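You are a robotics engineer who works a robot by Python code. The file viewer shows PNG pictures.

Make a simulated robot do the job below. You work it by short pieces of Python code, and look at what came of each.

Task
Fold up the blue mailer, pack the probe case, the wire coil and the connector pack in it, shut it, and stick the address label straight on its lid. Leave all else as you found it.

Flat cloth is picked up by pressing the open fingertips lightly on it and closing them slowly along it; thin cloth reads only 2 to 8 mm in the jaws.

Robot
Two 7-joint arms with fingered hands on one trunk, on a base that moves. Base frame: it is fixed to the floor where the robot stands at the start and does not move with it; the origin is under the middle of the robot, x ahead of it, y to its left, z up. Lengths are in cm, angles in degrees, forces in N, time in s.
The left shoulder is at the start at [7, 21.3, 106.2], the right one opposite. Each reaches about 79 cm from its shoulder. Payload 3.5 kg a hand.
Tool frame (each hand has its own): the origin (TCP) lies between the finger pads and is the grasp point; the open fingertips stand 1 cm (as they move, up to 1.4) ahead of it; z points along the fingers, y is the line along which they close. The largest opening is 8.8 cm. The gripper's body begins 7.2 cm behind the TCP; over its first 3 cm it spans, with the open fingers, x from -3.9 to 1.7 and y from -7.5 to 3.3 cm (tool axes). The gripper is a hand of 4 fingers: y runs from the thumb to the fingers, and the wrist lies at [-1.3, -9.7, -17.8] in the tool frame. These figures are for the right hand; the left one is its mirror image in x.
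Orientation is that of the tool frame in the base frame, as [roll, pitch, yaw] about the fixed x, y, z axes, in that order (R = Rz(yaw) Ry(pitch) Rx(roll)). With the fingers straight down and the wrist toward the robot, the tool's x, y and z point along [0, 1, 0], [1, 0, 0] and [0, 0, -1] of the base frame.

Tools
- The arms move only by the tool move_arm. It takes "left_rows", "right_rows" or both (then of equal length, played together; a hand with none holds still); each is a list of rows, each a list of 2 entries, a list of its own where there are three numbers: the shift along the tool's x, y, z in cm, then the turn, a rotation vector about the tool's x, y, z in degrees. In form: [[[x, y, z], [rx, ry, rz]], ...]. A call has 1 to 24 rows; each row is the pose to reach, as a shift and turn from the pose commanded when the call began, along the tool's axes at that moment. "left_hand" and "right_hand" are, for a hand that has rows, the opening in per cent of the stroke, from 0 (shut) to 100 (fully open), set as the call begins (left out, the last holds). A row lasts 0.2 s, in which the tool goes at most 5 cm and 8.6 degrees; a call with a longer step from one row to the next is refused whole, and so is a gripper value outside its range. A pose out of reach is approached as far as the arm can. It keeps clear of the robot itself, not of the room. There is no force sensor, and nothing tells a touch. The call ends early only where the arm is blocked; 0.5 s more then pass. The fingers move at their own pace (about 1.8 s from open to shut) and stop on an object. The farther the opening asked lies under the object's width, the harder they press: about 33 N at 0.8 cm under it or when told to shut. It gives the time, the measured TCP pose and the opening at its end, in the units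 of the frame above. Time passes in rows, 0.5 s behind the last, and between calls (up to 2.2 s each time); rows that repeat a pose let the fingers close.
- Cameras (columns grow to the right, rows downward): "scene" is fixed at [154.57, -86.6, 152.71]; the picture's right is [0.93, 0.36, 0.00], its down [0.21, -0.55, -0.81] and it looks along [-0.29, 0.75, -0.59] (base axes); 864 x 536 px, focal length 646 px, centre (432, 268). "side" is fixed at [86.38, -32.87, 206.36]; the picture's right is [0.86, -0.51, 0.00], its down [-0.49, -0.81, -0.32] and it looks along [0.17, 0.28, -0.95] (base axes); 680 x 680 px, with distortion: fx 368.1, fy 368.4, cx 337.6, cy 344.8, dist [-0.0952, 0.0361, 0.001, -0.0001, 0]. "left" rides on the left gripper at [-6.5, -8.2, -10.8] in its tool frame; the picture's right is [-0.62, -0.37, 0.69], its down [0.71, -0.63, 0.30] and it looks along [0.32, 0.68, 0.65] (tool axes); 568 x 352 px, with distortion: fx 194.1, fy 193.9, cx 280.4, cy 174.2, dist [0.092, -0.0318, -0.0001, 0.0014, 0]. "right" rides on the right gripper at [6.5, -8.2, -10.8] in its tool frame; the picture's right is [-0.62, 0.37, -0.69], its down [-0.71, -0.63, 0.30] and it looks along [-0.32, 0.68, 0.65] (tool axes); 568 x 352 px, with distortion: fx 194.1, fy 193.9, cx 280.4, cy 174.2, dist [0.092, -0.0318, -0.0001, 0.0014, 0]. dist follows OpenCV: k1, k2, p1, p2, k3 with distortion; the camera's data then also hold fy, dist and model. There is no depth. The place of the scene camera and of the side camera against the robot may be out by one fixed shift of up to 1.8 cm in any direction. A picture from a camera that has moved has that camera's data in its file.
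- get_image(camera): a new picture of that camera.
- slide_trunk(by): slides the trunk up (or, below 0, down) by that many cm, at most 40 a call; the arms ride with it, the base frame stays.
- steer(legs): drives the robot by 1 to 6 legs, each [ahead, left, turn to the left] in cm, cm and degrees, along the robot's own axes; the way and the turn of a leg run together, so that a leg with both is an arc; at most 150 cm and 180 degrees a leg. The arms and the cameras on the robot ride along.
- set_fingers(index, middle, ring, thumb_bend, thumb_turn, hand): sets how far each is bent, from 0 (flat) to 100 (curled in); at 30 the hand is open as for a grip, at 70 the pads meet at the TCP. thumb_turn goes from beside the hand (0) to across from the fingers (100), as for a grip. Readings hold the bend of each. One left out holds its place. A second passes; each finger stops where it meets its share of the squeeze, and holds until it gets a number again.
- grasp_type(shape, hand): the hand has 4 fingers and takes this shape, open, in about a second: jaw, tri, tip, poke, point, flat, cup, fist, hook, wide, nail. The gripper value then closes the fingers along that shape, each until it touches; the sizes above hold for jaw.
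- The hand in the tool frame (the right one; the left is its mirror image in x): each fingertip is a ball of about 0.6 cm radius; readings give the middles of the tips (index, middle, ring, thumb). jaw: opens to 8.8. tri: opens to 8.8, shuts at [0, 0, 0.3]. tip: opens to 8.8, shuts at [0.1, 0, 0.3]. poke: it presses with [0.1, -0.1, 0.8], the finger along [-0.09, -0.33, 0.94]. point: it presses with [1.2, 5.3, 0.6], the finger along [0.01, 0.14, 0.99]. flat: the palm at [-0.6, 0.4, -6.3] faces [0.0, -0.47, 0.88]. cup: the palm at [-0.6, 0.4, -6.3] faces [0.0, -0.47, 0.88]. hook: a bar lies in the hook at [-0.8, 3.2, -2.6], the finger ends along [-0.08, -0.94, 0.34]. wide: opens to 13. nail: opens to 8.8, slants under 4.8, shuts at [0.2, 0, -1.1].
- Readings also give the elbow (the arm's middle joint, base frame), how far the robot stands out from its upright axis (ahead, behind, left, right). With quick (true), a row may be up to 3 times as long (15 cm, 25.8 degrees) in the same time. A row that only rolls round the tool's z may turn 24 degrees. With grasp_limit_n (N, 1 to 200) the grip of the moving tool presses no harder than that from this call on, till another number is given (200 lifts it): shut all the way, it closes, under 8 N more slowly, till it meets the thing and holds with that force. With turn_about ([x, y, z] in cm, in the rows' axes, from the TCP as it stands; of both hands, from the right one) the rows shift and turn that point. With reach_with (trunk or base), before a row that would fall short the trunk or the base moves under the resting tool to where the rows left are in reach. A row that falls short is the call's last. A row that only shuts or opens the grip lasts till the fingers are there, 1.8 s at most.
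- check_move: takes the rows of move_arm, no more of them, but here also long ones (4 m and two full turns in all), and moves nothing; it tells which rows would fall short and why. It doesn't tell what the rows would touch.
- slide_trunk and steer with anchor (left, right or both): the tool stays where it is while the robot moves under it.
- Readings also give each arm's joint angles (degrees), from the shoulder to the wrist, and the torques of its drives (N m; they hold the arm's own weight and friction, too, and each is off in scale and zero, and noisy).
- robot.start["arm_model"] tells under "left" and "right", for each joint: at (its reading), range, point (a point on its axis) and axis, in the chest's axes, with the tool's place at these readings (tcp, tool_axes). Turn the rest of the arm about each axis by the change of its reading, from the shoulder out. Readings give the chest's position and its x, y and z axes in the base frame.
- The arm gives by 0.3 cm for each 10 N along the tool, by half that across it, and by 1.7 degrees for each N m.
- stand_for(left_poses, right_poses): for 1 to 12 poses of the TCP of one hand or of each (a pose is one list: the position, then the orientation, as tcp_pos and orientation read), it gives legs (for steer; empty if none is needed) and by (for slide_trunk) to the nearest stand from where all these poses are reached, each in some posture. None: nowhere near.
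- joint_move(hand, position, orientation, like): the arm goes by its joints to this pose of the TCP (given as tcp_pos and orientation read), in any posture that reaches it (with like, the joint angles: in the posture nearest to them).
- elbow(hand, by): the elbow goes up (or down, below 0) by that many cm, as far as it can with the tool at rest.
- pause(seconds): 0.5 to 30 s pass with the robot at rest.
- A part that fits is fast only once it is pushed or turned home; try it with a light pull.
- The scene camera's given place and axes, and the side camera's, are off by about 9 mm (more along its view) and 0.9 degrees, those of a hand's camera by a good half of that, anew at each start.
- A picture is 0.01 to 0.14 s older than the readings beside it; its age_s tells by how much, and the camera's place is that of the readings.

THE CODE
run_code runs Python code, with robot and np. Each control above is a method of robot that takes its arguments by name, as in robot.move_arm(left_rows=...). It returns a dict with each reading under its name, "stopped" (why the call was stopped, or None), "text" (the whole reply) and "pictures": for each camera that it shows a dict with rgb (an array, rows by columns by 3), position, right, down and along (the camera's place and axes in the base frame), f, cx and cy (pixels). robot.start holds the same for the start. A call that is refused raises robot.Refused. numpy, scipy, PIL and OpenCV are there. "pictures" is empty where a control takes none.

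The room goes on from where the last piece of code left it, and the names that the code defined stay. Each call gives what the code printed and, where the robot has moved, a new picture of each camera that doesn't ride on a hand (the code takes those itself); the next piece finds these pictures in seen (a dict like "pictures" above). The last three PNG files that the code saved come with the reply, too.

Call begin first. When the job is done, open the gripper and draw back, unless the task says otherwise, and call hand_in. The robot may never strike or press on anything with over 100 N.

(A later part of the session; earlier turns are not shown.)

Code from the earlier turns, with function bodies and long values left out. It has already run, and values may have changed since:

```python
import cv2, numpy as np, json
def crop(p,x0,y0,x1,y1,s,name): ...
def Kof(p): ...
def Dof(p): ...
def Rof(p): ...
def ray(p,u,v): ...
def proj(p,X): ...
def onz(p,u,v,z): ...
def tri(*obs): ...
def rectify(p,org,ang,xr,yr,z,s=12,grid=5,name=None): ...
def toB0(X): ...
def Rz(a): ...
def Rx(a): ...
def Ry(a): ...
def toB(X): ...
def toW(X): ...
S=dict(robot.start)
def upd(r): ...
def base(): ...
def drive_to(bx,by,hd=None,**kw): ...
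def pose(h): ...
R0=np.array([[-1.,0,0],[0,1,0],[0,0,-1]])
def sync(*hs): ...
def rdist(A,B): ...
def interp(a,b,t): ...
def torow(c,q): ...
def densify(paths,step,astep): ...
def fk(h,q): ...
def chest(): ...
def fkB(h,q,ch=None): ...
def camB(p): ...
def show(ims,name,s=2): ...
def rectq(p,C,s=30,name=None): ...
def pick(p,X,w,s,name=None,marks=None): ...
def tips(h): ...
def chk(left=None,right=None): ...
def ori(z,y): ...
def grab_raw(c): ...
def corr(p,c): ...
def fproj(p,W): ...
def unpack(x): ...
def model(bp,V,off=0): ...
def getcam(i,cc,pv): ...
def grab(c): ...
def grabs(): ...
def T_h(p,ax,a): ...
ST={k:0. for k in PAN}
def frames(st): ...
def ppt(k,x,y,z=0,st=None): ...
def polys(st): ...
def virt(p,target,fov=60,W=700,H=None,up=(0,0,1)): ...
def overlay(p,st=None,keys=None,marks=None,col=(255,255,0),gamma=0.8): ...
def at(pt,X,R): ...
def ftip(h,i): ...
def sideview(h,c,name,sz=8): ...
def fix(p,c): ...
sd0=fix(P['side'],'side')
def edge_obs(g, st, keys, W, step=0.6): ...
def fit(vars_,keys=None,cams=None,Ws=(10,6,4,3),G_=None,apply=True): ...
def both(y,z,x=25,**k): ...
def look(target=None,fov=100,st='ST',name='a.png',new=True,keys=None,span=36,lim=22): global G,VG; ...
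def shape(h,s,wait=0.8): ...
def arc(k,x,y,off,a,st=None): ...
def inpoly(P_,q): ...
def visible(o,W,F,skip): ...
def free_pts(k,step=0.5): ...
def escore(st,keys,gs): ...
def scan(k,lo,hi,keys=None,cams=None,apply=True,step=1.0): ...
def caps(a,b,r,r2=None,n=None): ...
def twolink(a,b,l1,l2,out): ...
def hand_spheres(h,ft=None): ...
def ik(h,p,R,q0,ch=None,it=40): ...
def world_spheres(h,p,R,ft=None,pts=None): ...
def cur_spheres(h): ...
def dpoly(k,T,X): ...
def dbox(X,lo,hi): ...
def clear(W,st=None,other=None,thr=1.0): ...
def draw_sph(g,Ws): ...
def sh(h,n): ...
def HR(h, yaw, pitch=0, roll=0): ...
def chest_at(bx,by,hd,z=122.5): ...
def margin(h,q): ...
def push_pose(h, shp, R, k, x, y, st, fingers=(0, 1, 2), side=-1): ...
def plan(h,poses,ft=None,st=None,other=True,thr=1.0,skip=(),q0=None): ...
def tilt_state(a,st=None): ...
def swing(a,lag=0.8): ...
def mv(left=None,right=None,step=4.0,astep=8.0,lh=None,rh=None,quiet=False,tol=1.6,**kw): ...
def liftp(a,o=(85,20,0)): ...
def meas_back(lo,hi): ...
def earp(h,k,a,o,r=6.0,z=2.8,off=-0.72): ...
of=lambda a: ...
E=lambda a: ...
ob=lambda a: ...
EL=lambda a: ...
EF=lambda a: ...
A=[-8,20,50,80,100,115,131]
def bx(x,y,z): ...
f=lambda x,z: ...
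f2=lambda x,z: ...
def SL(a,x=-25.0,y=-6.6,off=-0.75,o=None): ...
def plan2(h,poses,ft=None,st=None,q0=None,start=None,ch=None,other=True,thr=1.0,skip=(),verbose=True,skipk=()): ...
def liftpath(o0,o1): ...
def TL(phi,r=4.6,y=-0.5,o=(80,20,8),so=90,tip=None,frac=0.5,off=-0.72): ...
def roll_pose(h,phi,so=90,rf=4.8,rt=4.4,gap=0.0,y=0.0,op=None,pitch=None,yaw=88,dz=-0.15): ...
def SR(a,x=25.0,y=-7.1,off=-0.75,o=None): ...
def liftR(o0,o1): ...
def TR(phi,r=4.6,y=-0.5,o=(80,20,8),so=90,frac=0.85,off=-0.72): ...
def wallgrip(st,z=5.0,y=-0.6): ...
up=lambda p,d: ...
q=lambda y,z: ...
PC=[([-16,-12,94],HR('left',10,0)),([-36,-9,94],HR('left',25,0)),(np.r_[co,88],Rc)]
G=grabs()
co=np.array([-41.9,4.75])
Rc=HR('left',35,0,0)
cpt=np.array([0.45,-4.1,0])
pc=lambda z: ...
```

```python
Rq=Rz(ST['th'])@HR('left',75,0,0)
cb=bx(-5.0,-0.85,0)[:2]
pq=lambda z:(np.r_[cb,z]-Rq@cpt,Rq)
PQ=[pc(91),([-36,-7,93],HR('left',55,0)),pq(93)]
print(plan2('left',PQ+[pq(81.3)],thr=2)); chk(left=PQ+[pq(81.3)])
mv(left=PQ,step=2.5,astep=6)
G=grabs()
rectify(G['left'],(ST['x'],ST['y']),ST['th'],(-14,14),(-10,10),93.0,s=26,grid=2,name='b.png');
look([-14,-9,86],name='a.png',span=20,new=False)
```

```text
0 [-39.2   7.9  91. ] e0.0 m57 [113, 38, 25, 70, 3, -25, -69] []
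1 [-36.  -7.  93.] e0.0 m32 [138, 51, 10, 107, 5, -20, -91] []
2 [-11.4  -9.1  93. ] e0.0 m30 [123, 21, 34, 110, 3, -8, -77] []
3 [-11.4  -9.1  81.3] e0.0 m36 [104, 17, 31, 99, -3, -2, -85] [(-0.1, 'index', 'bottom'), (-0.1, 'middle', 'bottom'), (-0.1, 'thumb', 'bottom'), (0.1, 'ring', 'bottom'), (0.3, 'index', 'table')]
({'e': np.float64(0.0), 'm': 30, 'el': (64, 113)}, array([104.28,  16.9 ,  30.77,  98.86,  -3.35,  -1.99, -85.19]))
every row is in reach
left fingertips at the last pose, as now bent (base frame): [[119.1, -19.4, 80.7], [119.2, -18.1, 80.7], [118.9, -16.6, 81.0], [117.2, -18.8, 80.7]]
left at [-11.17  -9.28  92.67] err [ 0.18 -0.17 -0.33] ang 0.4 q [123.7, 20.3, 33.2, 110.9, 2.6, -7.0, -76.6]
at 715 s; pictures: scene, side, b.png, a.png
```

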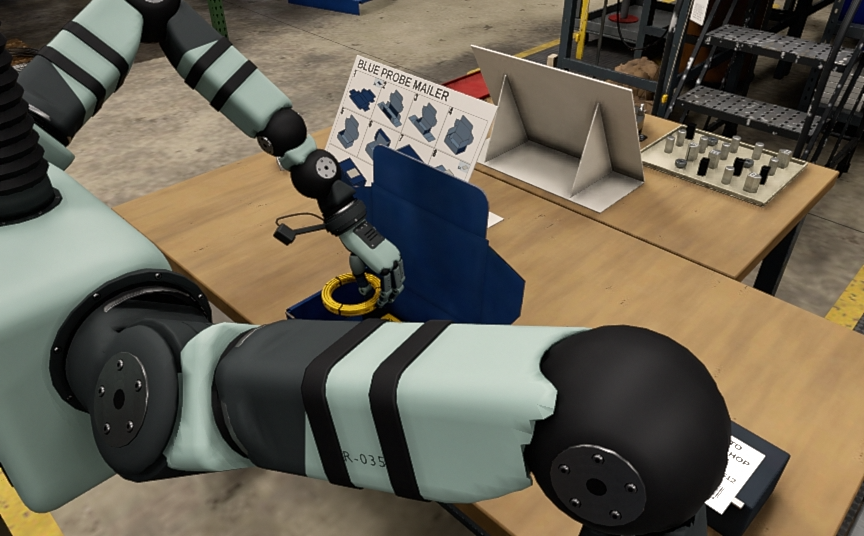

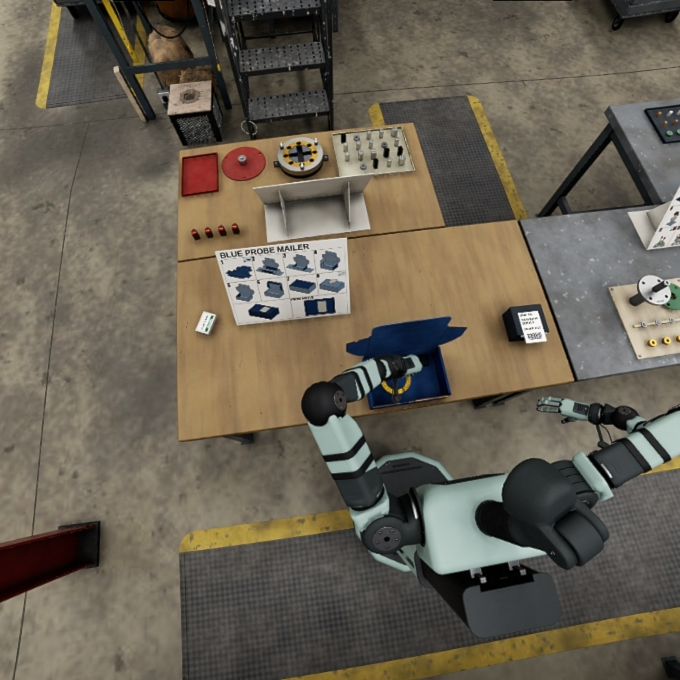

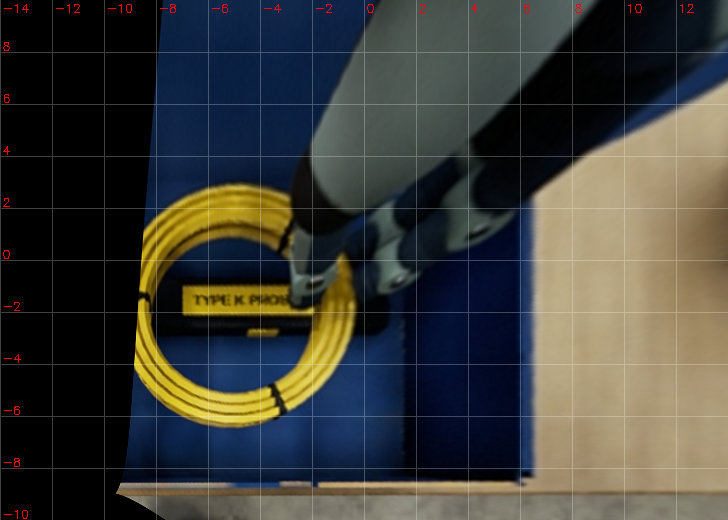

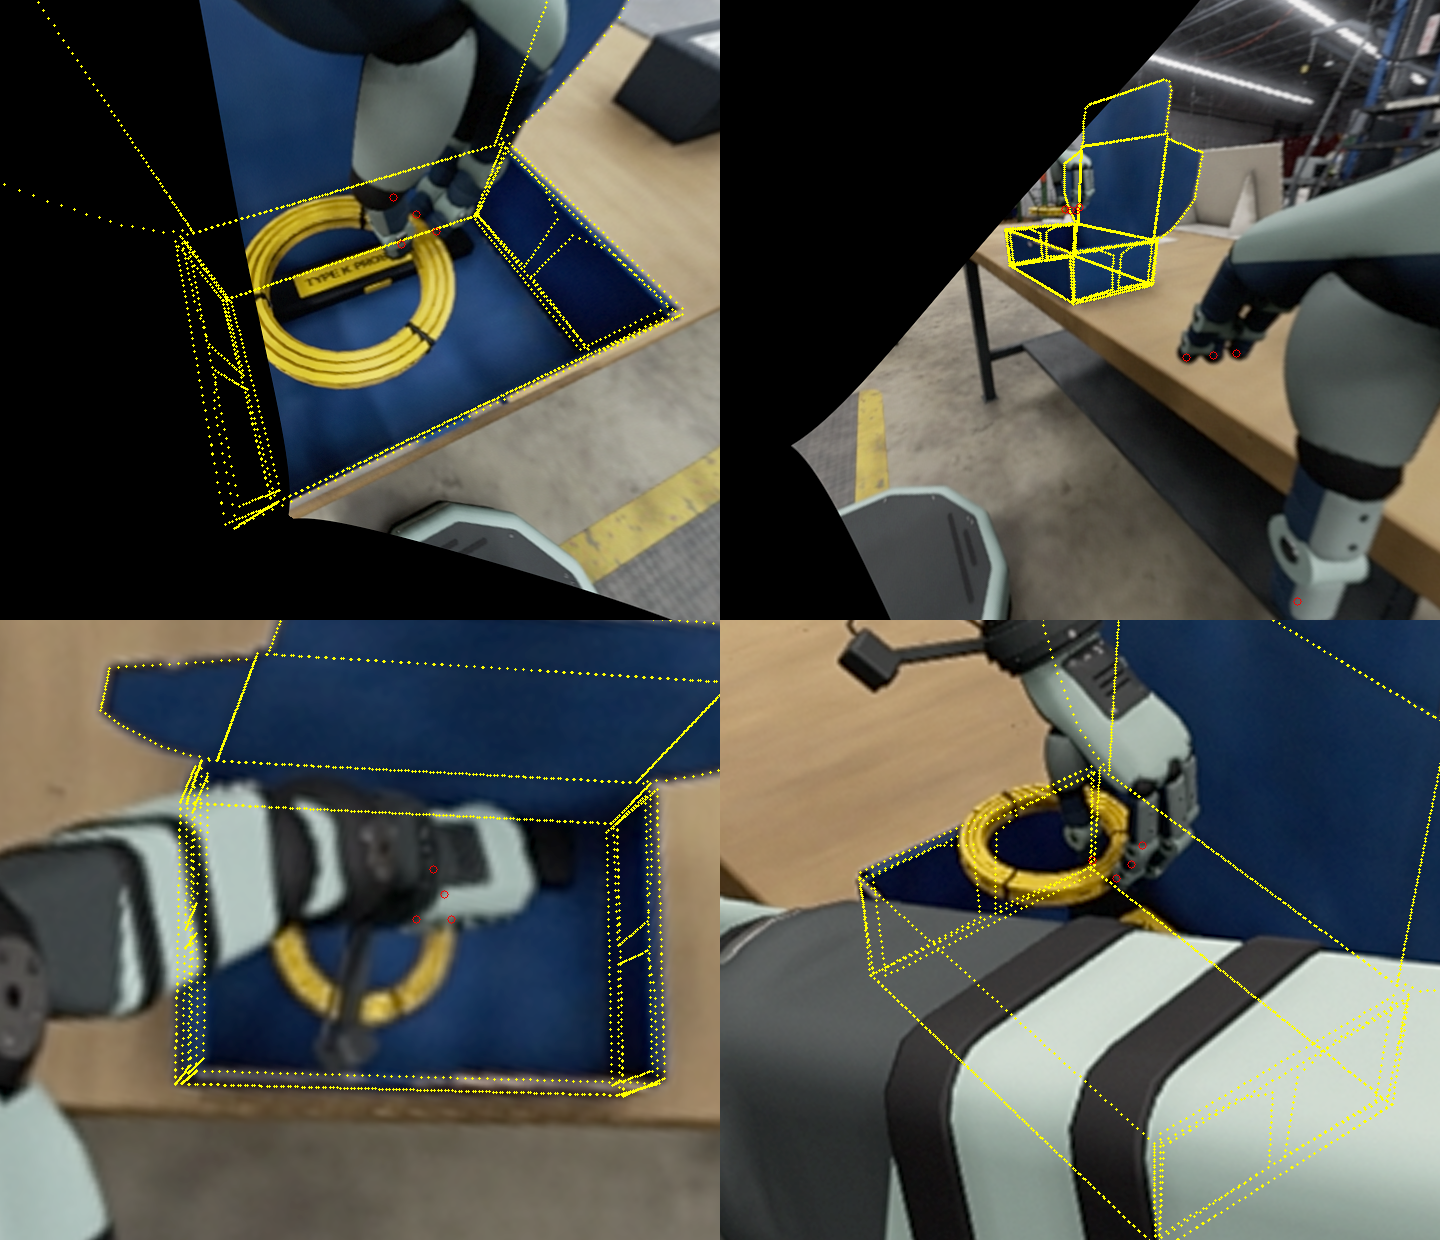

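```python
cb=bx(-5.1,-0.5,0)[:2]
mv(left=pq(84),step=2)
mv(left=pq(81.35),step=0.7)
mv(left=[pq(81.35)]*3,lh=30)
mv(left=[pq(84),(pq(93)[0]+[0,-1,0],Rq)],step=2,lh=30)
G=grabs(); fit(['x','y','th'],keys=['lid','tuck','flL','flR','soL','soR','back'])
rectify(G['left'],(ST['x'],ST['y']),ST['th'],(-14,14),(-10,10),81.3,s=26,grid=2,name='b.png');
```

```text
left at [-11.61  -8.71  83.64] err [-0.16  0.04 -0.36] ang 0.6 q [109.0, 17.6, 30.7, 101.7, -2.1, -3.1, -83.5]
left at [-11.61  -8.59  81.33] err [-0.15  0.16 -0.02] ang 0.6 q [105.0, 16.4, 30.0, 98.5, -3.7, -2.4, -84.9]
left at [-11.56  -8.58  81.29] err [-0.1   0.17 -0.06] ang 0.6 q [104.9, 16.5, 30.0, 98.5, -3.9, -2.4, -85.0]
left at [-11.56  -9.78  92.78] err [-0.1  -0.03 -0.22] ang 0.4 q [124.3, 21.2, 33.4, 111.9, 3.3, -7.4, -76.8]
fit {'x': -10.53, 'y': -8.8, 'th': -0.33} rms 0.50 {'soR': 35, 'flR': 73, 'back': 13, 'lid': 4, 'flL': 4, 'tuck': 68, 'soL': 18}
at 723 s; pictures: scene, side, b.png
```

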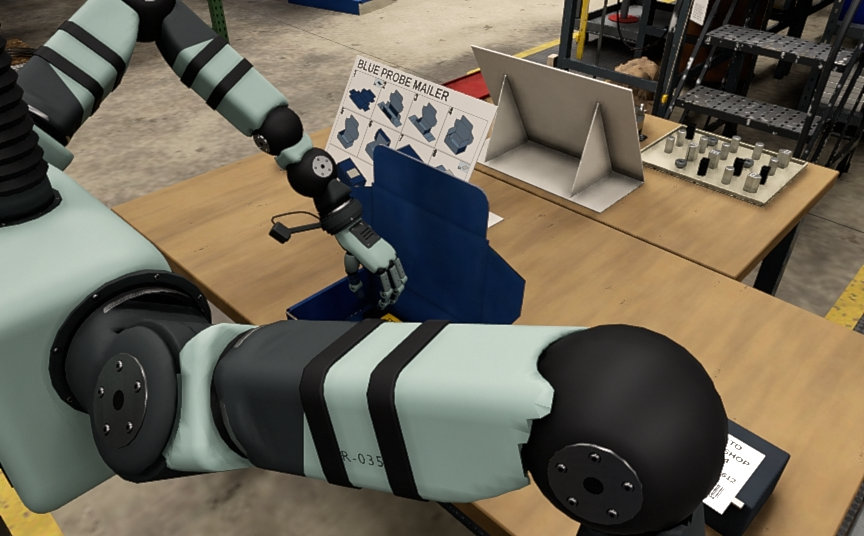

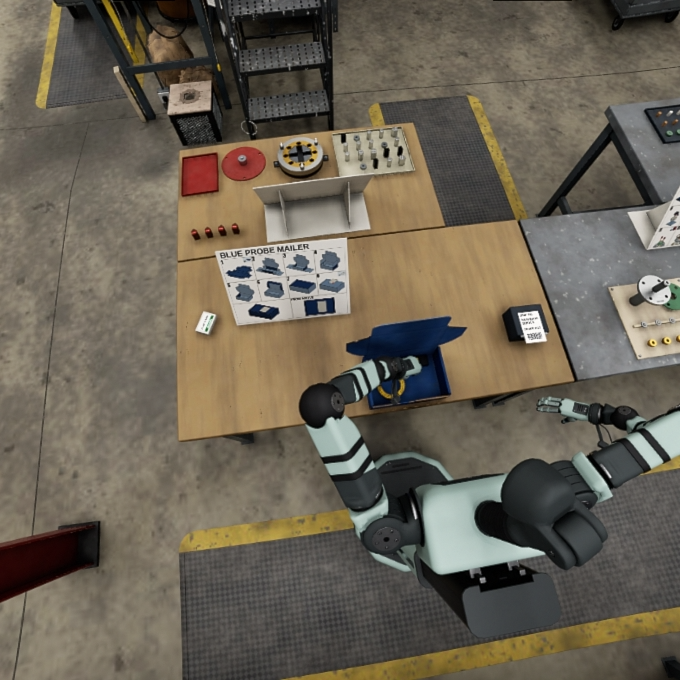

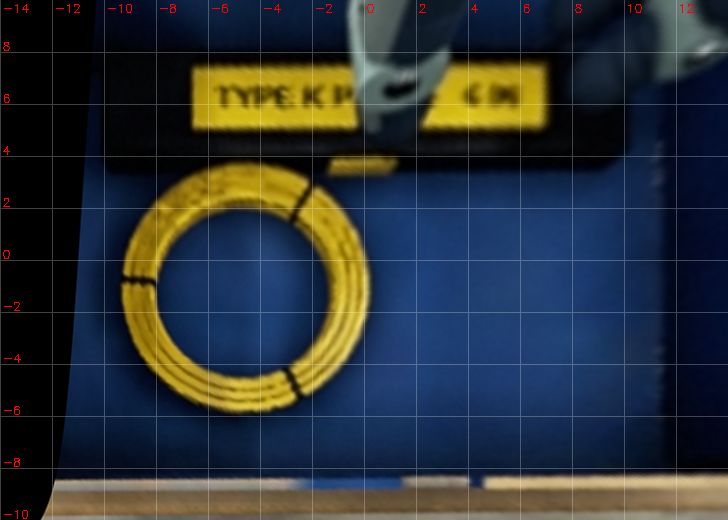

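```python
for uv in ((98,522),(100,562),(60,530),(58,567),(180,541),(180,680)):
    print(uv,onz(sd0,*uv,0).round(0))
for uv in ((178,441),(177,262),(179,152)): print('table',uv,onz(sd0,*uv,80.1).round(1))
print([ (k,v) for k,v in S.items() if 'stand' in k or 'ahead' in k or 'out' in k.lower()][:6])
pk=np.array([-77.6,22.6]); pa=66.6
Rk=Rz(pa-180)@R0
print(Rk.round(2))
for b in ((-122,-25,30),(-123,-15,20),(-124,-8,10),(-118,-30,35),(-124,0,0)):
    ch=chest_at(*b,z=119.5)
    q=np.array([120,20,5,100,-20,-10,-70.]); out=[]
    for z in (92,86,81.2):
        q,e,_=ik('left',np.r_[pk,z],Rk,q,ch=ch,it=80); out.append((round(float(e),1),int(margin('left',q)),int(q[3])))
    print(b,out,q.round())
```

```text
(98, 522) [-168.  -46.    0.]
(100, 562) [-166.  -65.    0.]
(60, 530) [-188.  -47.    0.]
(58, 567) [-188.  -65.    0.]
(180, 541) [-123.  -60.    0.]
(180, 680) [-125. -121.    0.]
table (178, 441) [-89.1 -18.6  80.1]
table (177, 262) [-89.1  51.2  80.1]
table (179, 152) [-89.3 110.2  80.1]
[('stands out', [52.7, 26.4, 37.3, 60.0]), ("right joints allow a turn about the tool's z of", [110.0, -110.0]), ('left hand out of reach, approached as far as the arm can', 'row 6 (row 6: the arm is stretched; short by 0.6 cm and 0.0 degrees)'), ("left joints allow a turn about the tool's z of", [120.0, -150.0]), ('right hand out of reach, approached as far as the arm can', 'row 5 (row 5: the arm is stretched; short by 0.4 cm and 0.0 degrees)')]
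[[ 0.4   0.92  0.  ]
 [ 0.92 -0.4   0.  ]
 [ 0.    0.   -1.  ]]
(-122, -25, 30) [(0.0, 42, 78), (0.0, 42, 72), (0.0, 41, 65)] [ 99.  19.  12.  65. -22. -19. -62.]
(-123, -15, 20) [(0.0, 40, 102), (0.0, 46, 97), (0.0, 45, 91)] [109.  23.   7.  92. -19.   2. -63.]
(-124, -8, 10) [(0.0, 27, 116), (0.0, 32, 111), (0.0, 38, 105)] [113.  28.   5. 105. -18.  15. -62.]
(-118, -30, 35) [(0.0, 43, 70), (0.0, 43, 64), (0.0, 42, 56)] [ 96.  19.  14.  57. -24. -27. -65.]
(-124, 0, 0) [(0.0, 14, 129), (0.0, 20, 123), (0.0, 26, 117)] [115.  31.   3. 117. -17.  29. -59.]
at 723 s; pictures: none, as the robot has not moved
```

```python
pl=([-22,-19,93],HR('left',55,5)); print(plan2('left',[pl])); chk(left=pl)
mv(left=pl,lh=100)
def goto(pts):
    x,y,h=base(); legs=[]
    for X,Y,H in pts:
        d=Rz(h).T@np.array([X-x,Y-y,0]); legs.append([float(d[0]),float(d[1]),0.])
        if abs(H-h)>0.3: legs.append([0.,0.,float(H-h)])
        x,y,h=X,Y,H
    for i in range(0,len(legs),6):
        r=upd(robot.steer(legs=legs[i:i+6])); print('base',base(),r.get('stopped'))
        if r.get('stopped'): break
    sync()
goto([(-90,-60,65),(-113,-50,40)])
print(pose('left')[0],pose('right')[0])
```

```text
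0 [-22. -19.  93.] e0.0 m2 [137, 50, 15, 142, 3, 16, -85] []
({'e': np.float64(0.0), 'm': 2, 'el': (118, 141)}, array([137.03,  50.43,  14.64, 141.69,   3.13,  15.7 , -85.14]))
every row is in reach
left fingertips at the last pose, as now bent (base frame): [[106.7, -24.1, 92.5], [106.4, -22.7, 92.5], [106.1, -21.3, 92.8], [102.7, -24.4, 92.2]]
left at [-21.94 -19.1   92.75] err [ 0.06 -0.1  -0.25] ang 0.4 q [136.2, 50.5, 15.5, 142.2, 3.6, 16.9, -85.4]
base [-113.36  -49.54   39.56] None
[-92.03 -13.49  92.75] [-64.13 -62.8   88.06]
at 733 s; pictures: scene, side
```

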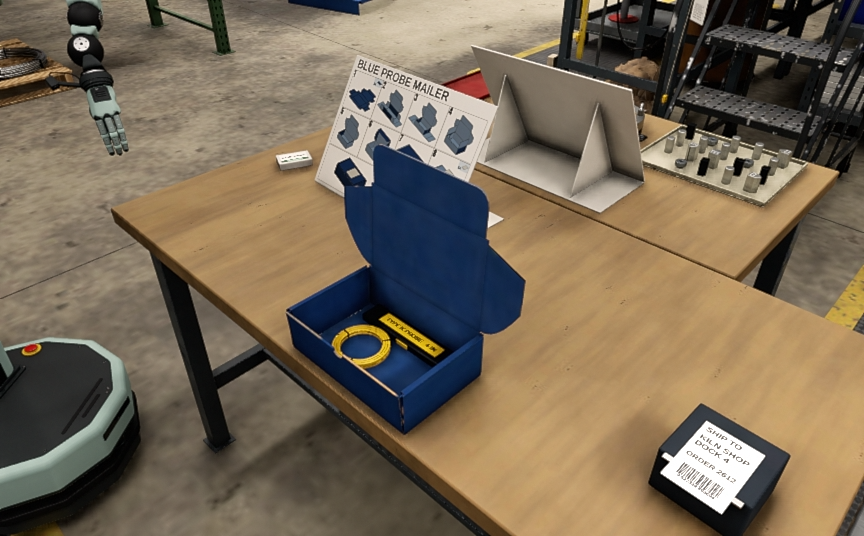

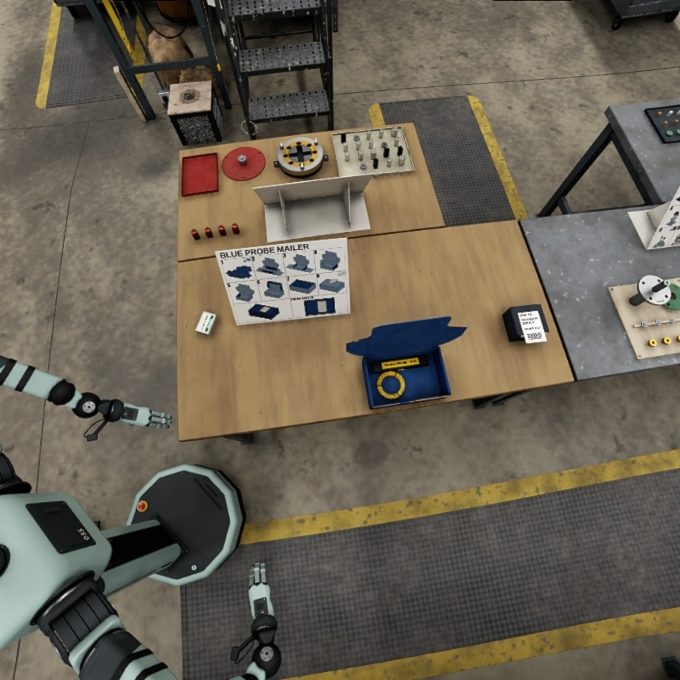

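```python
goto([(-124,-33,28),(-124,-19,24)])
print(pose('left')[0],pose('right')[0])
PK=[(np.r_[pk+[-3,-2],92],Rk),(np.r_[pk,87],Rk)]
print(plan2('left',PK+[(np.r_[pk,81.3],Rk)],thr=3)); chk(left=PK+[(np.r_[pk,81.3],Rk)])
mv(left=PK,step=3,lh=90)
G=grabs()
rectify(G['left'],pk,pa,(-8,8),(-8,8),82.0,s=36,grid=2,name='a.png')
rectify(sd0,pk,pa,(-8,8),(-8,8),82.0,s=36,grid=2,name='b.png')
look(np.r_[pk,82],name='c.png',span=14,fov=70,st=None,new=False)
```

```text
base [-123.79  -19.03   24.06] None
[-93.83  10.15  92.49] [-80.15 -44.8   87.83]
0 [-80.6  20.6  92. ] e0.0 m16 [120, 33, 26, 95, 5, -12, -70] []
1 [-77.6  22.6  87. ] e0.0 m52 [108, 29, 28, 80, 0, -16, -71] []
2 [-77.6  22.6  81.3] e0.0 m50 [98, 27, 29, 73, -4, -14, -73] [(0.2, 'middle', 'table'), (0.4, 'index', 'table'), (0.6, 'ring', 'table'), (0.6, 'thumb', 'table')]
({'e': np.float64(0.0), 'm': 16, 'el': (72, 127)}, array([ 98.06,  27.41,  28.5 ,  72.83,  -3.56, -14.08, -72.65]))
every row is in reach
left fingertips at the last pose, as now bent (base frame): [[72.6, 32.0, 81.3], [73.7, 32.8, 81.2], [74.8, 33.7, 81.6], [66.1, 39.4, 81.4]]
left at [-77.54  22.82  87.09] err [0.06 0.22 0.09] ang 0.3 q [109.1, 29.3, 26.1, 81.1, -1.0, -15.0, -70.5]
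at 740 s; pictures: scene, side, a.png, b.png, c.png
```

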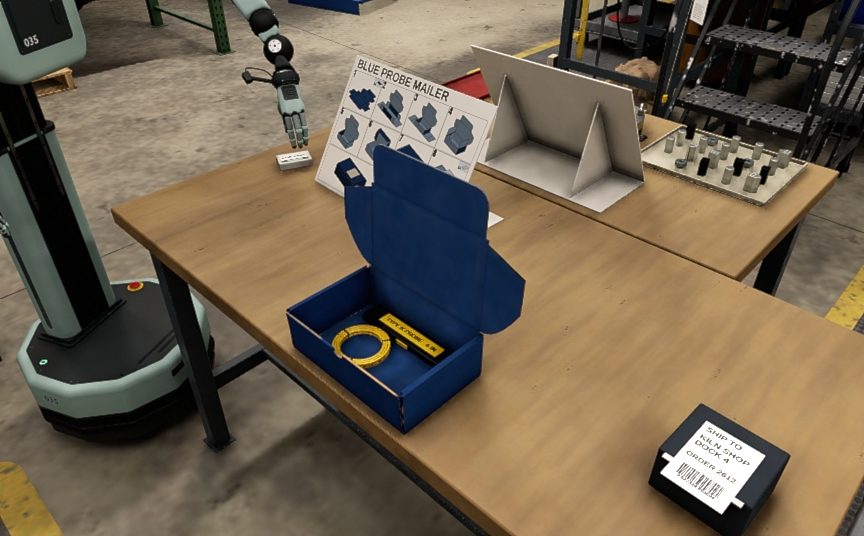

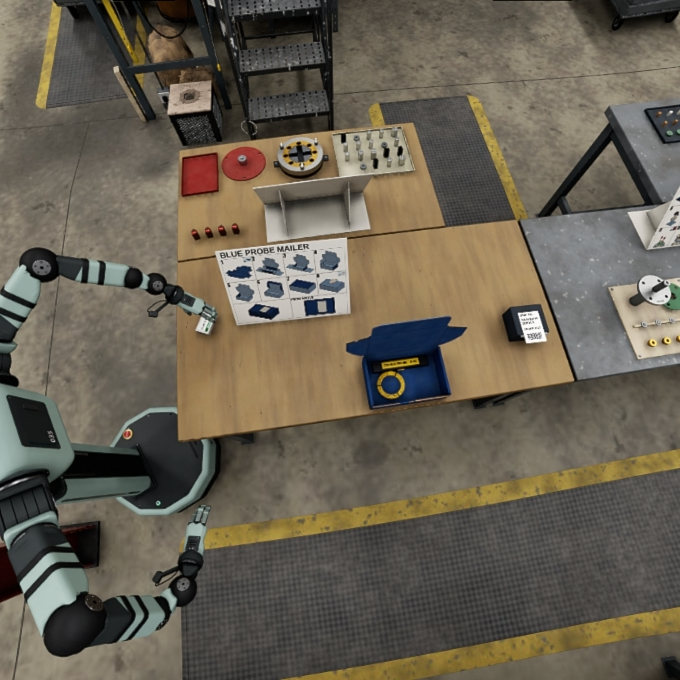

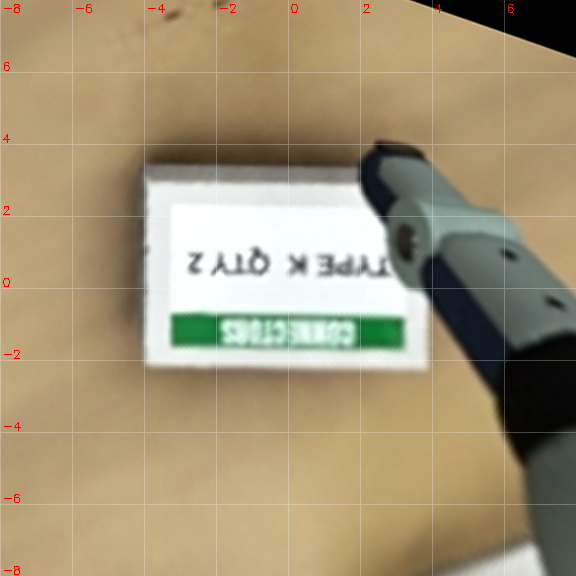

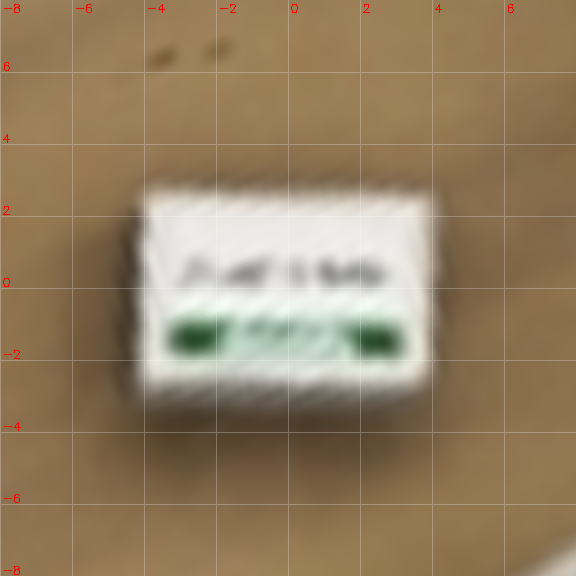

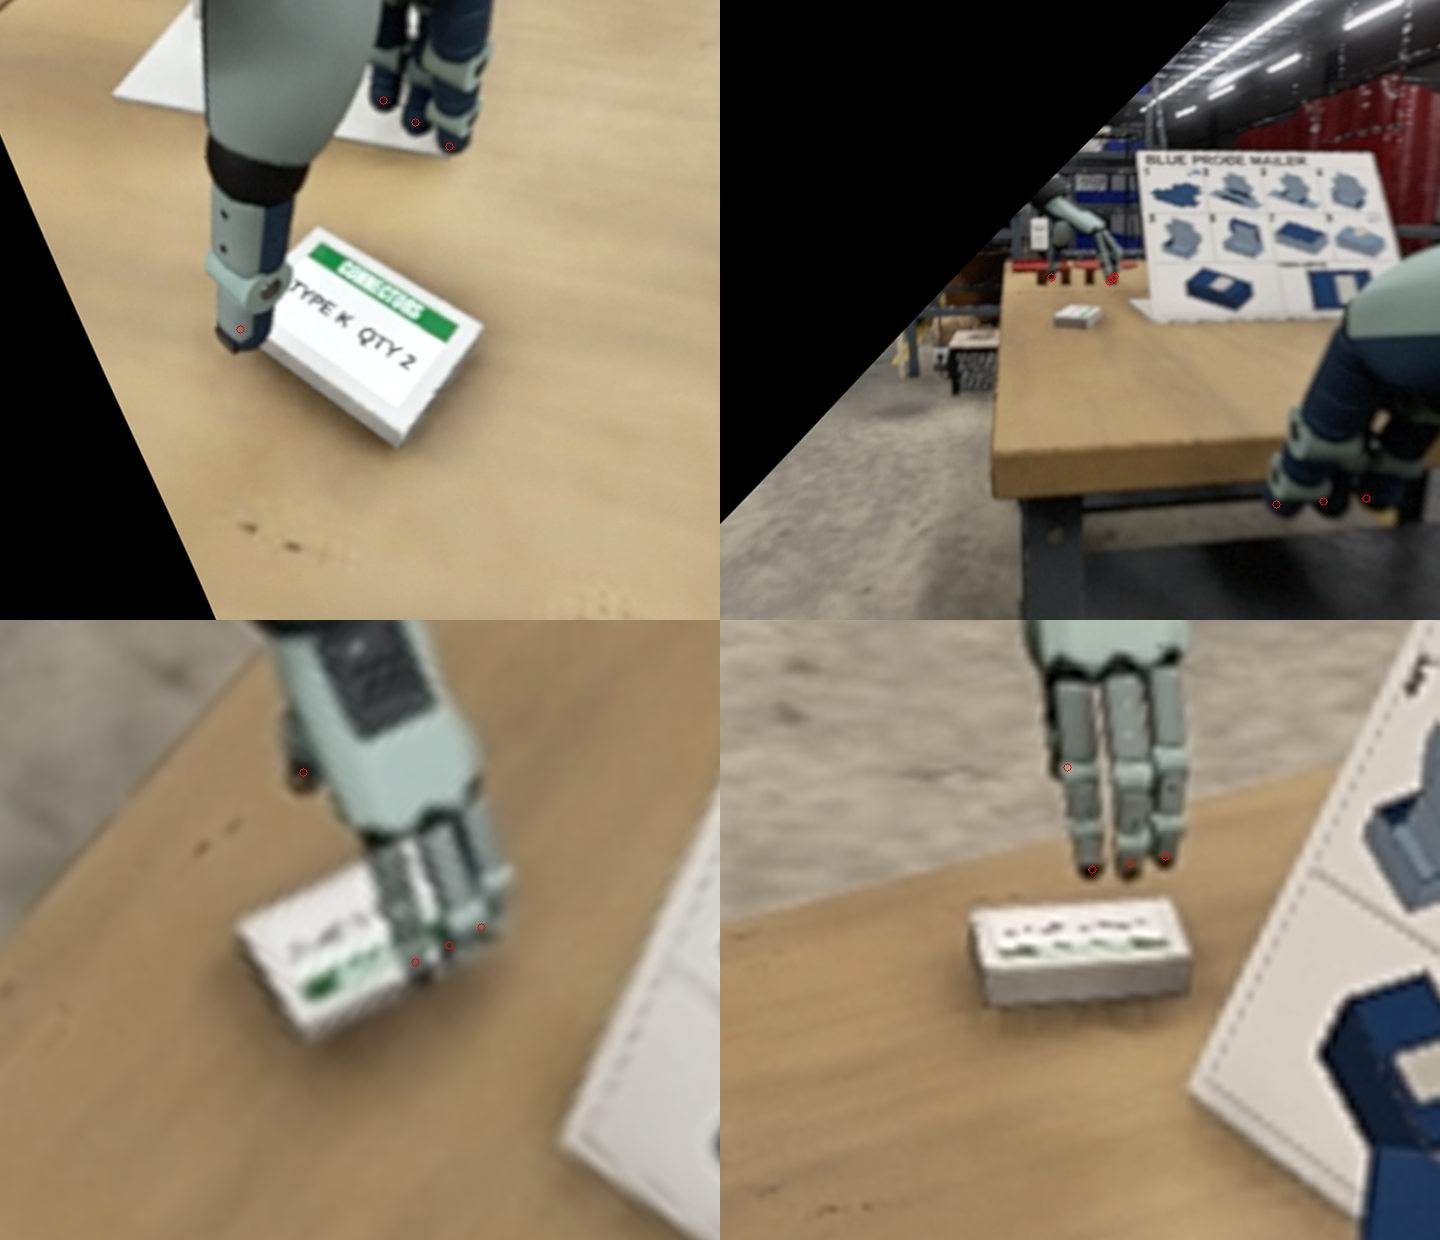

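```python
pk2=np.r_[pk,0]+Rz(pa)@[-0.05,0.25,0]
kpt=np.array([0.45,0,0])
pkk=lambda z:(pk2+[0,0,z]-Rk@kpt,Rk)
mv(left=[pkk(83),pkk(81.2)],step=1.0,lh=80)
mv(left=[pkk(81.2)]*5,lh=0,grasp_limit_n=15)
upd(robot.pause(seconds=0.5))
print(S['left_gripper_width'],tips('left').round(2))
mv(left=pkk(84),step=0.8)
print(S['left_gripper_width'])
mv(left=[pkk(88),([-88,13,92.5],Rz(-66)@HR('left',50,0))],step=2.5,astep=5)
print(S['left_gripper_width'])
look(pose('left')[0],name='a.png',span=14,fov=80,st=None)
```

```text
left at [-77.79  22.19  81.44] err [ 0.23 -0.05  0.24] ang 0.2 q [100.0, 27.9, 27.4, 76.1, -4.1, -12.4, -72.5]
left at [-77.81  22.2   81.47] err [ 0.22 -0.04  0.27] ang 0.3 q [100.0, 28.0, 27.4, 76.1, -4.1, -12.4, -72.5]
5.52 [[-75.01  20.48  80.96]
 [-74.88  22.    81.13]
 [-74.26  23.13  81.52]
 [-80.72  23.26  81.12]]
left at [-77.74  22.33  84.25] err [0.28 0.09 0.25] ang 0.3 q [105.1, 28.9, 26.6, 79.9, -2.4, -12.9, -71.6]
5.36
left at [-87.9   13.1   92.67] err [0.1  0.1  0.17] ang 0.2 q [128.8, 37.5, 24.3, 120.5, 7.5, 4.4, -69.9]
5.32
at 747 s; pictures: scene, side, a.png
```

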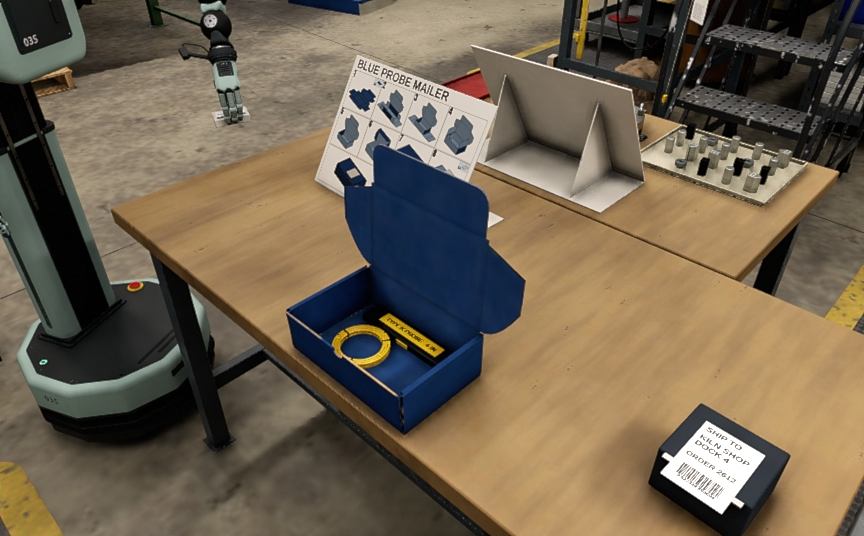

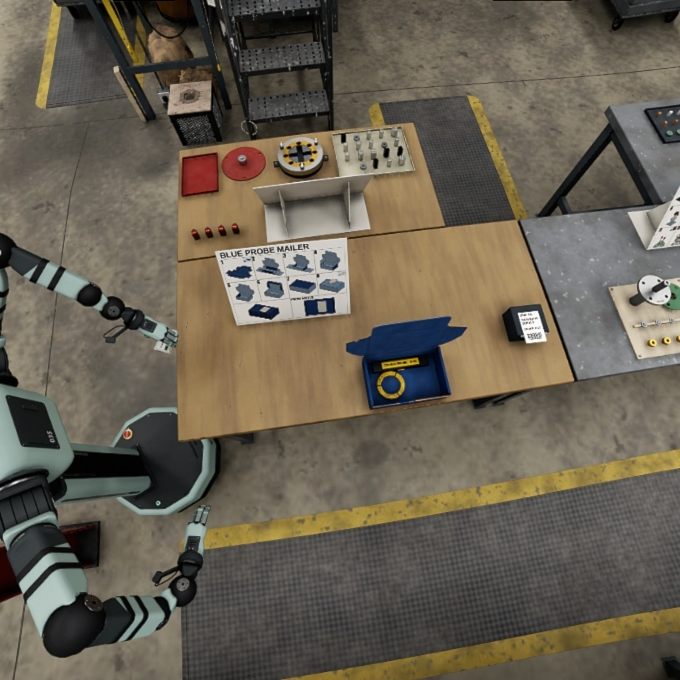

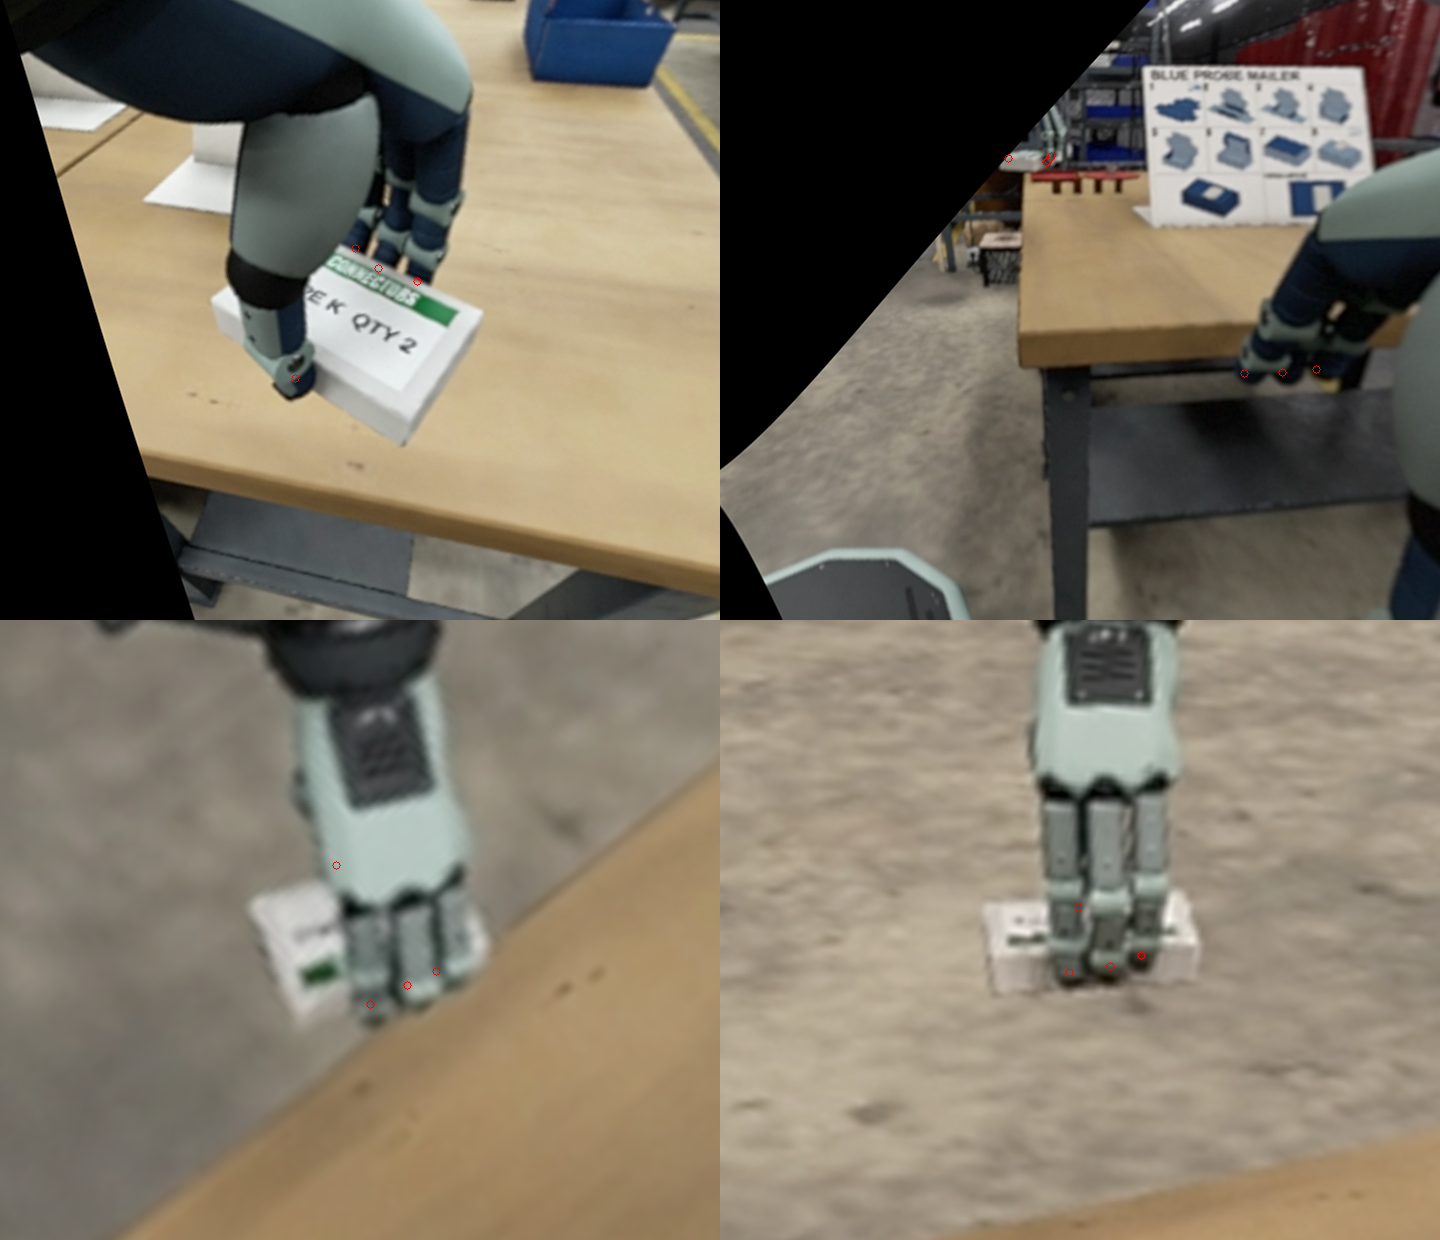

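```python
goto([(-124,-34,28),(-113,-51,42),(-88,-60,65)])
print(S['left_gripper_width'],pose('left')[0],pose('right')[0])
goto([(-60,-60,90),(-5,-60,90)])
print(S['left_gripper_width'],pose('left')[0],pose('right')[0])
Rq=Rz(ST['th'])@HR('left',90,0,0)
kb=bx(5.9,-0.9,0)[:2]
pq=lambda z:(np.r_[kb,z]-Rq@kpt,Rq)
print(plan2('left',[pq(93),pq(81.6)],thr=2)); chk(left=[pq(93),pq(81.6)])
```

```text
base [-87.6  -59.9   64.76] None
5.26 [-81.61 -11.85  92.78] [-37.9  -50.78  88.03]
base [ -5.02 -60.06  89.36] None
5.28 [-19.2  -14.12  93.  ] [ 36.91 -31.03  87.95]
0 [ -4.6 -10.2  93. ] e0.0 m19 [120, 15, 37, 99, 2, -22, -85] []
1 [ -4.6 -10.2  81.6] e0.0 m33 [102, 11, 33, 89, -3, -16, -92] [(-0.1, 'index', 'bottom'), (0.1, 'middle', 'bottom'), (0.2, 'thumb', 'bottom'), (0.4, 'index', 'table'), (0.4, 'ring', 'bottom')]
({'e': np.float64(0.0), 'm': 19, 'el': (88, 124)}, array([102.36,  10.71,  32.88,  88.55,  -2.98, -16.15, -92.23]))
every row is in reach
left fingertips at the last pose, as now bent (base frame): [[126.9, -24.1, 80.8], [127.0, -22.5, 80.9], [127.6, -21.4, 81.2], [121.3, -21.2, 81.0]]
at 761 s; pictures: scene, side
```

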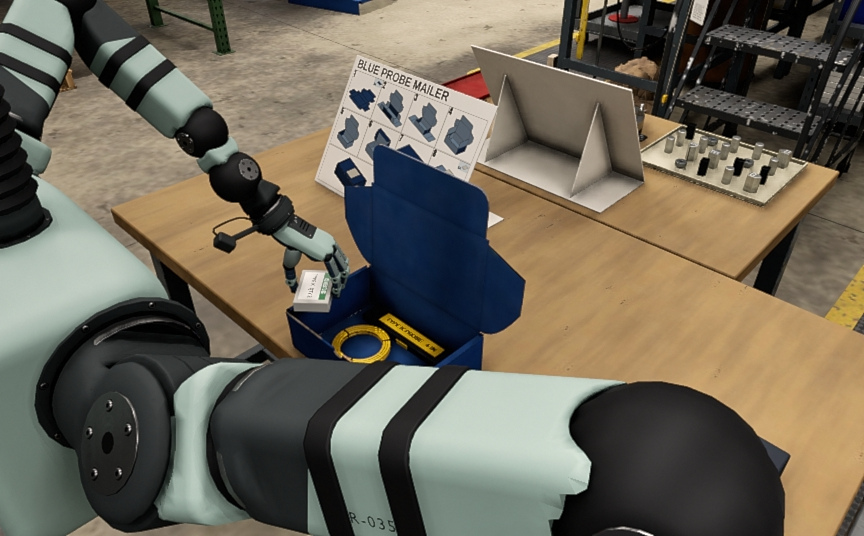

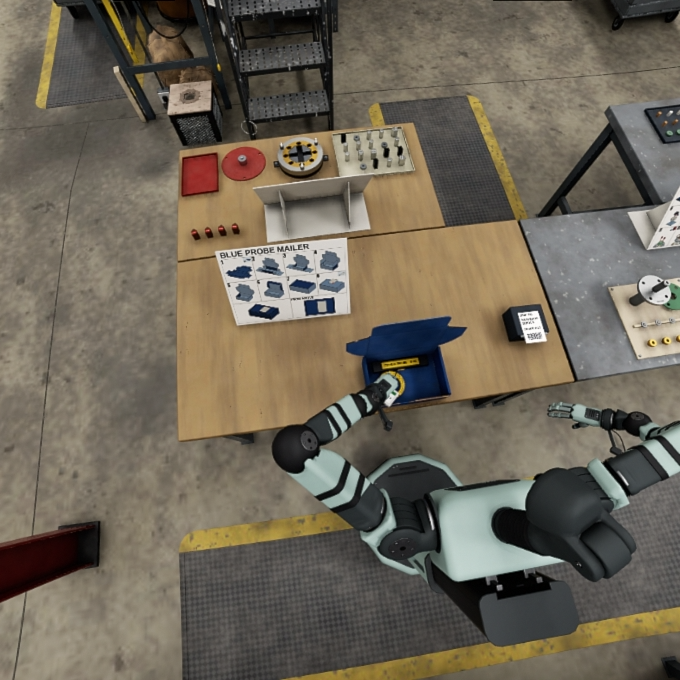

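```python
mv(left=pq(92.5),step=2.5,astep=6)
mv(left=pq(84),step=2)
mv(left=pq(81.55),step=0.7)
mv(left=[pq(81.55)]*3,lh=72)
mv(left=[pq(85),(pq(93)[0]+[-1,-1,0],Rq)],step=2)
mv(left=([-14,-11,94],HR('left',70,0)),lh=100)
G=grabs(); fit(['x','y','th'],keys=['lid','tuck','flL','flR','soL','soR','back'])
rectify(G['left'],(ST['x'],ST['y']),ST['th'],(-14,14),(-10,10),81.6,s=26,grid=2,name='b.png');
```

```text
left at [ -4.42 -10.24  92.28] err [ 0.22 -0.06 -0.22] ang 0.3 q [119.9, 13.7, 34.7, 100.0, -0.5, -20.1, -84.4]
left at [ -4.53 -10.22  83.81] err [ 0.1  -0.04 -0.19] ang 0.1 q [106.0, 10.9, 32.9, 91.9, -2.7, -15.6, -90.5]
left at [ -4.47 -10.16  81.67] err [0.16 0.02 0.12] ang 0.4 q [102.6, 9.8, 32.1, 89.0, -3.9, -14.9, -91.6]
left at [ -4.53 -10.16  81.37] err [ 0.11  0.03 -0.18] ang 0.2 q [102.3, 9.8, 32.0, 88.9, -4.0, -14.9, -91.7]
left at [ -5.48 -11.34  92.64] err [ 0.16 -0.16 -0.36] ang 0.2 q [121.2, 16.0, 34.6, 103.6, 0.3, -18.9, -85.5]
left at [-14.01 -11.12  93.75] err [-0.01 -0.12 -0.25] ang 0.3 q [128.7, 29.8, 27.4, 115.7, 3.0, -7.5, -79.5]
fit {'x': -10.5, 'y': -8.81, 'th': -0.2} rms 0.55 {'back': 18, 'flR': 89, 'tuck': 83, 'soL': 13, 'soR': 43, 'lid': 4, 'flL': 38}
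at 772 s; pictures: scene, side, b.png
```

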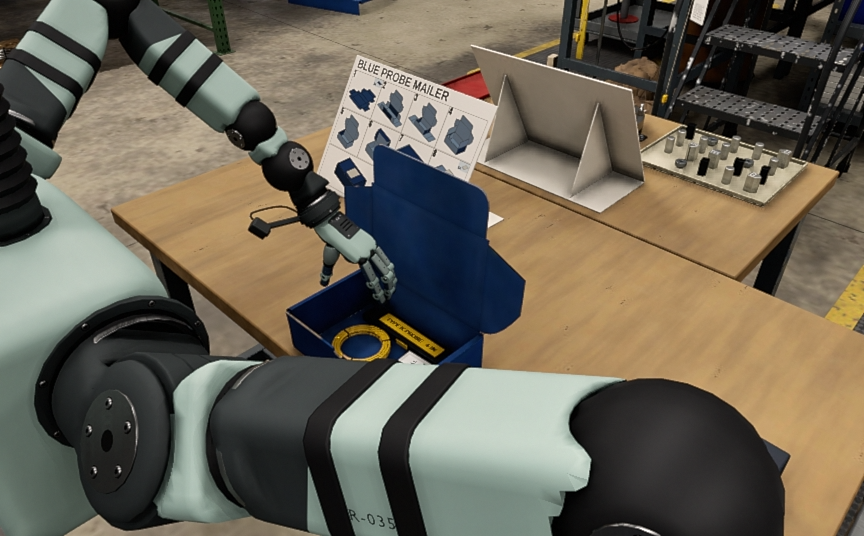

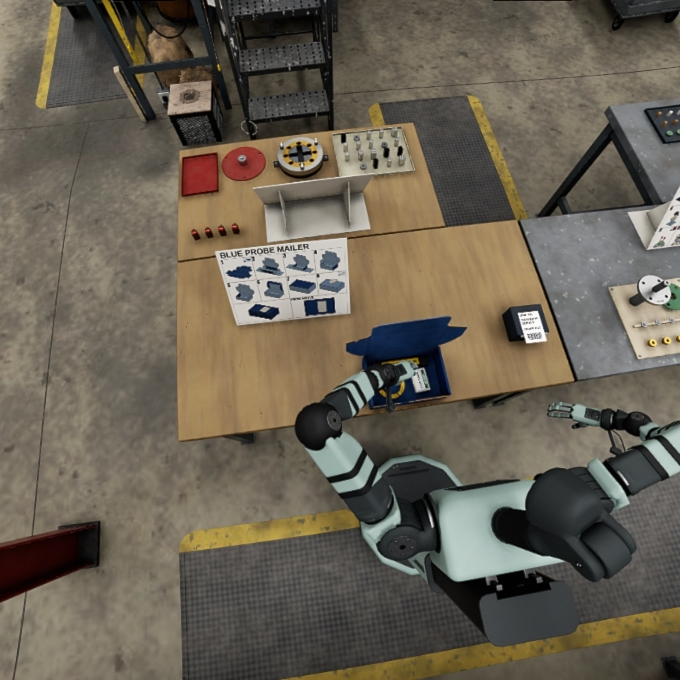

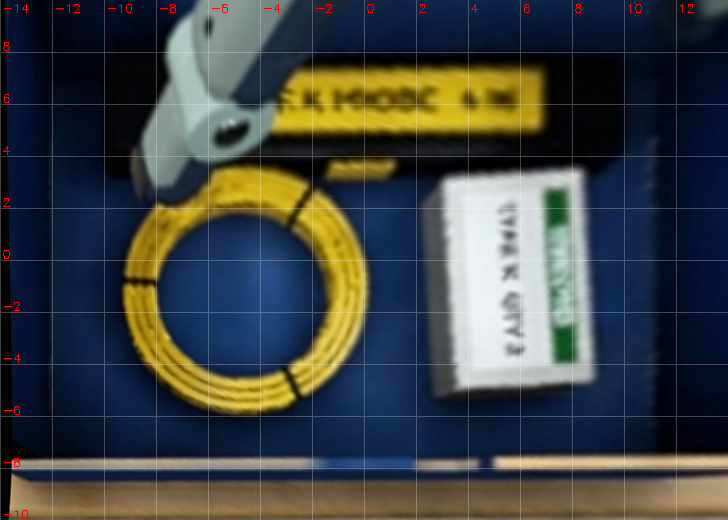

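```python
def stick(h):
    shape(h,'flat',0.3)
    for i in range(5):
        r=upd(robot.set_fingers(middle=100,ring=100,thumb_bend=100,thumb_turn=70,hand=h))
        if min(S[h+'_bend'][1:4])>95: break
    print(S[h+'_bend'],S[h+'_fingertips'])
stick('right')
def flp(h,a,r=5.0,s=6.0,off=-0.72,o=None):
    k='flR' if h=='right' else 'flL'; sg=1 if h=='right' else -1
    st=dict(ST); st[k]=a; o=o or (98-0.2*a,0,0)
    return at(sh(h,'stick')[0],ppt(k,sg*(11.95+r),15.85+s,off,st),Rz(ST['th'])@HR(h,*o)),st
A=[-12,10,40,70,100,115,133]
hw=(bx(12.8,-3.0,4.6),Rz(ST['th'])@HR('left',86,0,0))
for b in ((-5,-55,90),(-2,-53,90),(0,-53,90),(2,-52,90)):
  for z in (119.5,124):
    ch=chest_at(*b,z=z)
    r1,q=plan2('right',[flp('right',a)[0] for a in A],start=flp('right',-12)[0],q0=[110,10,-20,70,-60,-35,-75],ch=ch,thr=None,verbose=False)
    r2,q2=plan2('left',[hw],start=hw,q0=[110,10,20,90,-10,-20,-90],ch=ch,thr=None,verbose=False)
    print(b,z,r1,r2)
```

```text
Traceback (most recent call last):
  File "code129", line 7, in <module>
    stick('right')
    ~~~~~^^^^^^^^^
  File "code129", line 2, in stick
    shape(h,'flat',0.3)
    ~~~~~^^^^^^^^^^^^^^
  File "code28", line 19, in shape
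    def shape(h,s,wait=0.8): upd(robot.grasp_type(shape=s,hand=h)); wait and upd(robot.pause(seconds=wait))
                                                                                 ~~~~~~~~~~~^^^^^^^^^^^^^^
Refused: 0.3 is not a number from 0.5 to 30
at 773 s; pictures: scene, side
```

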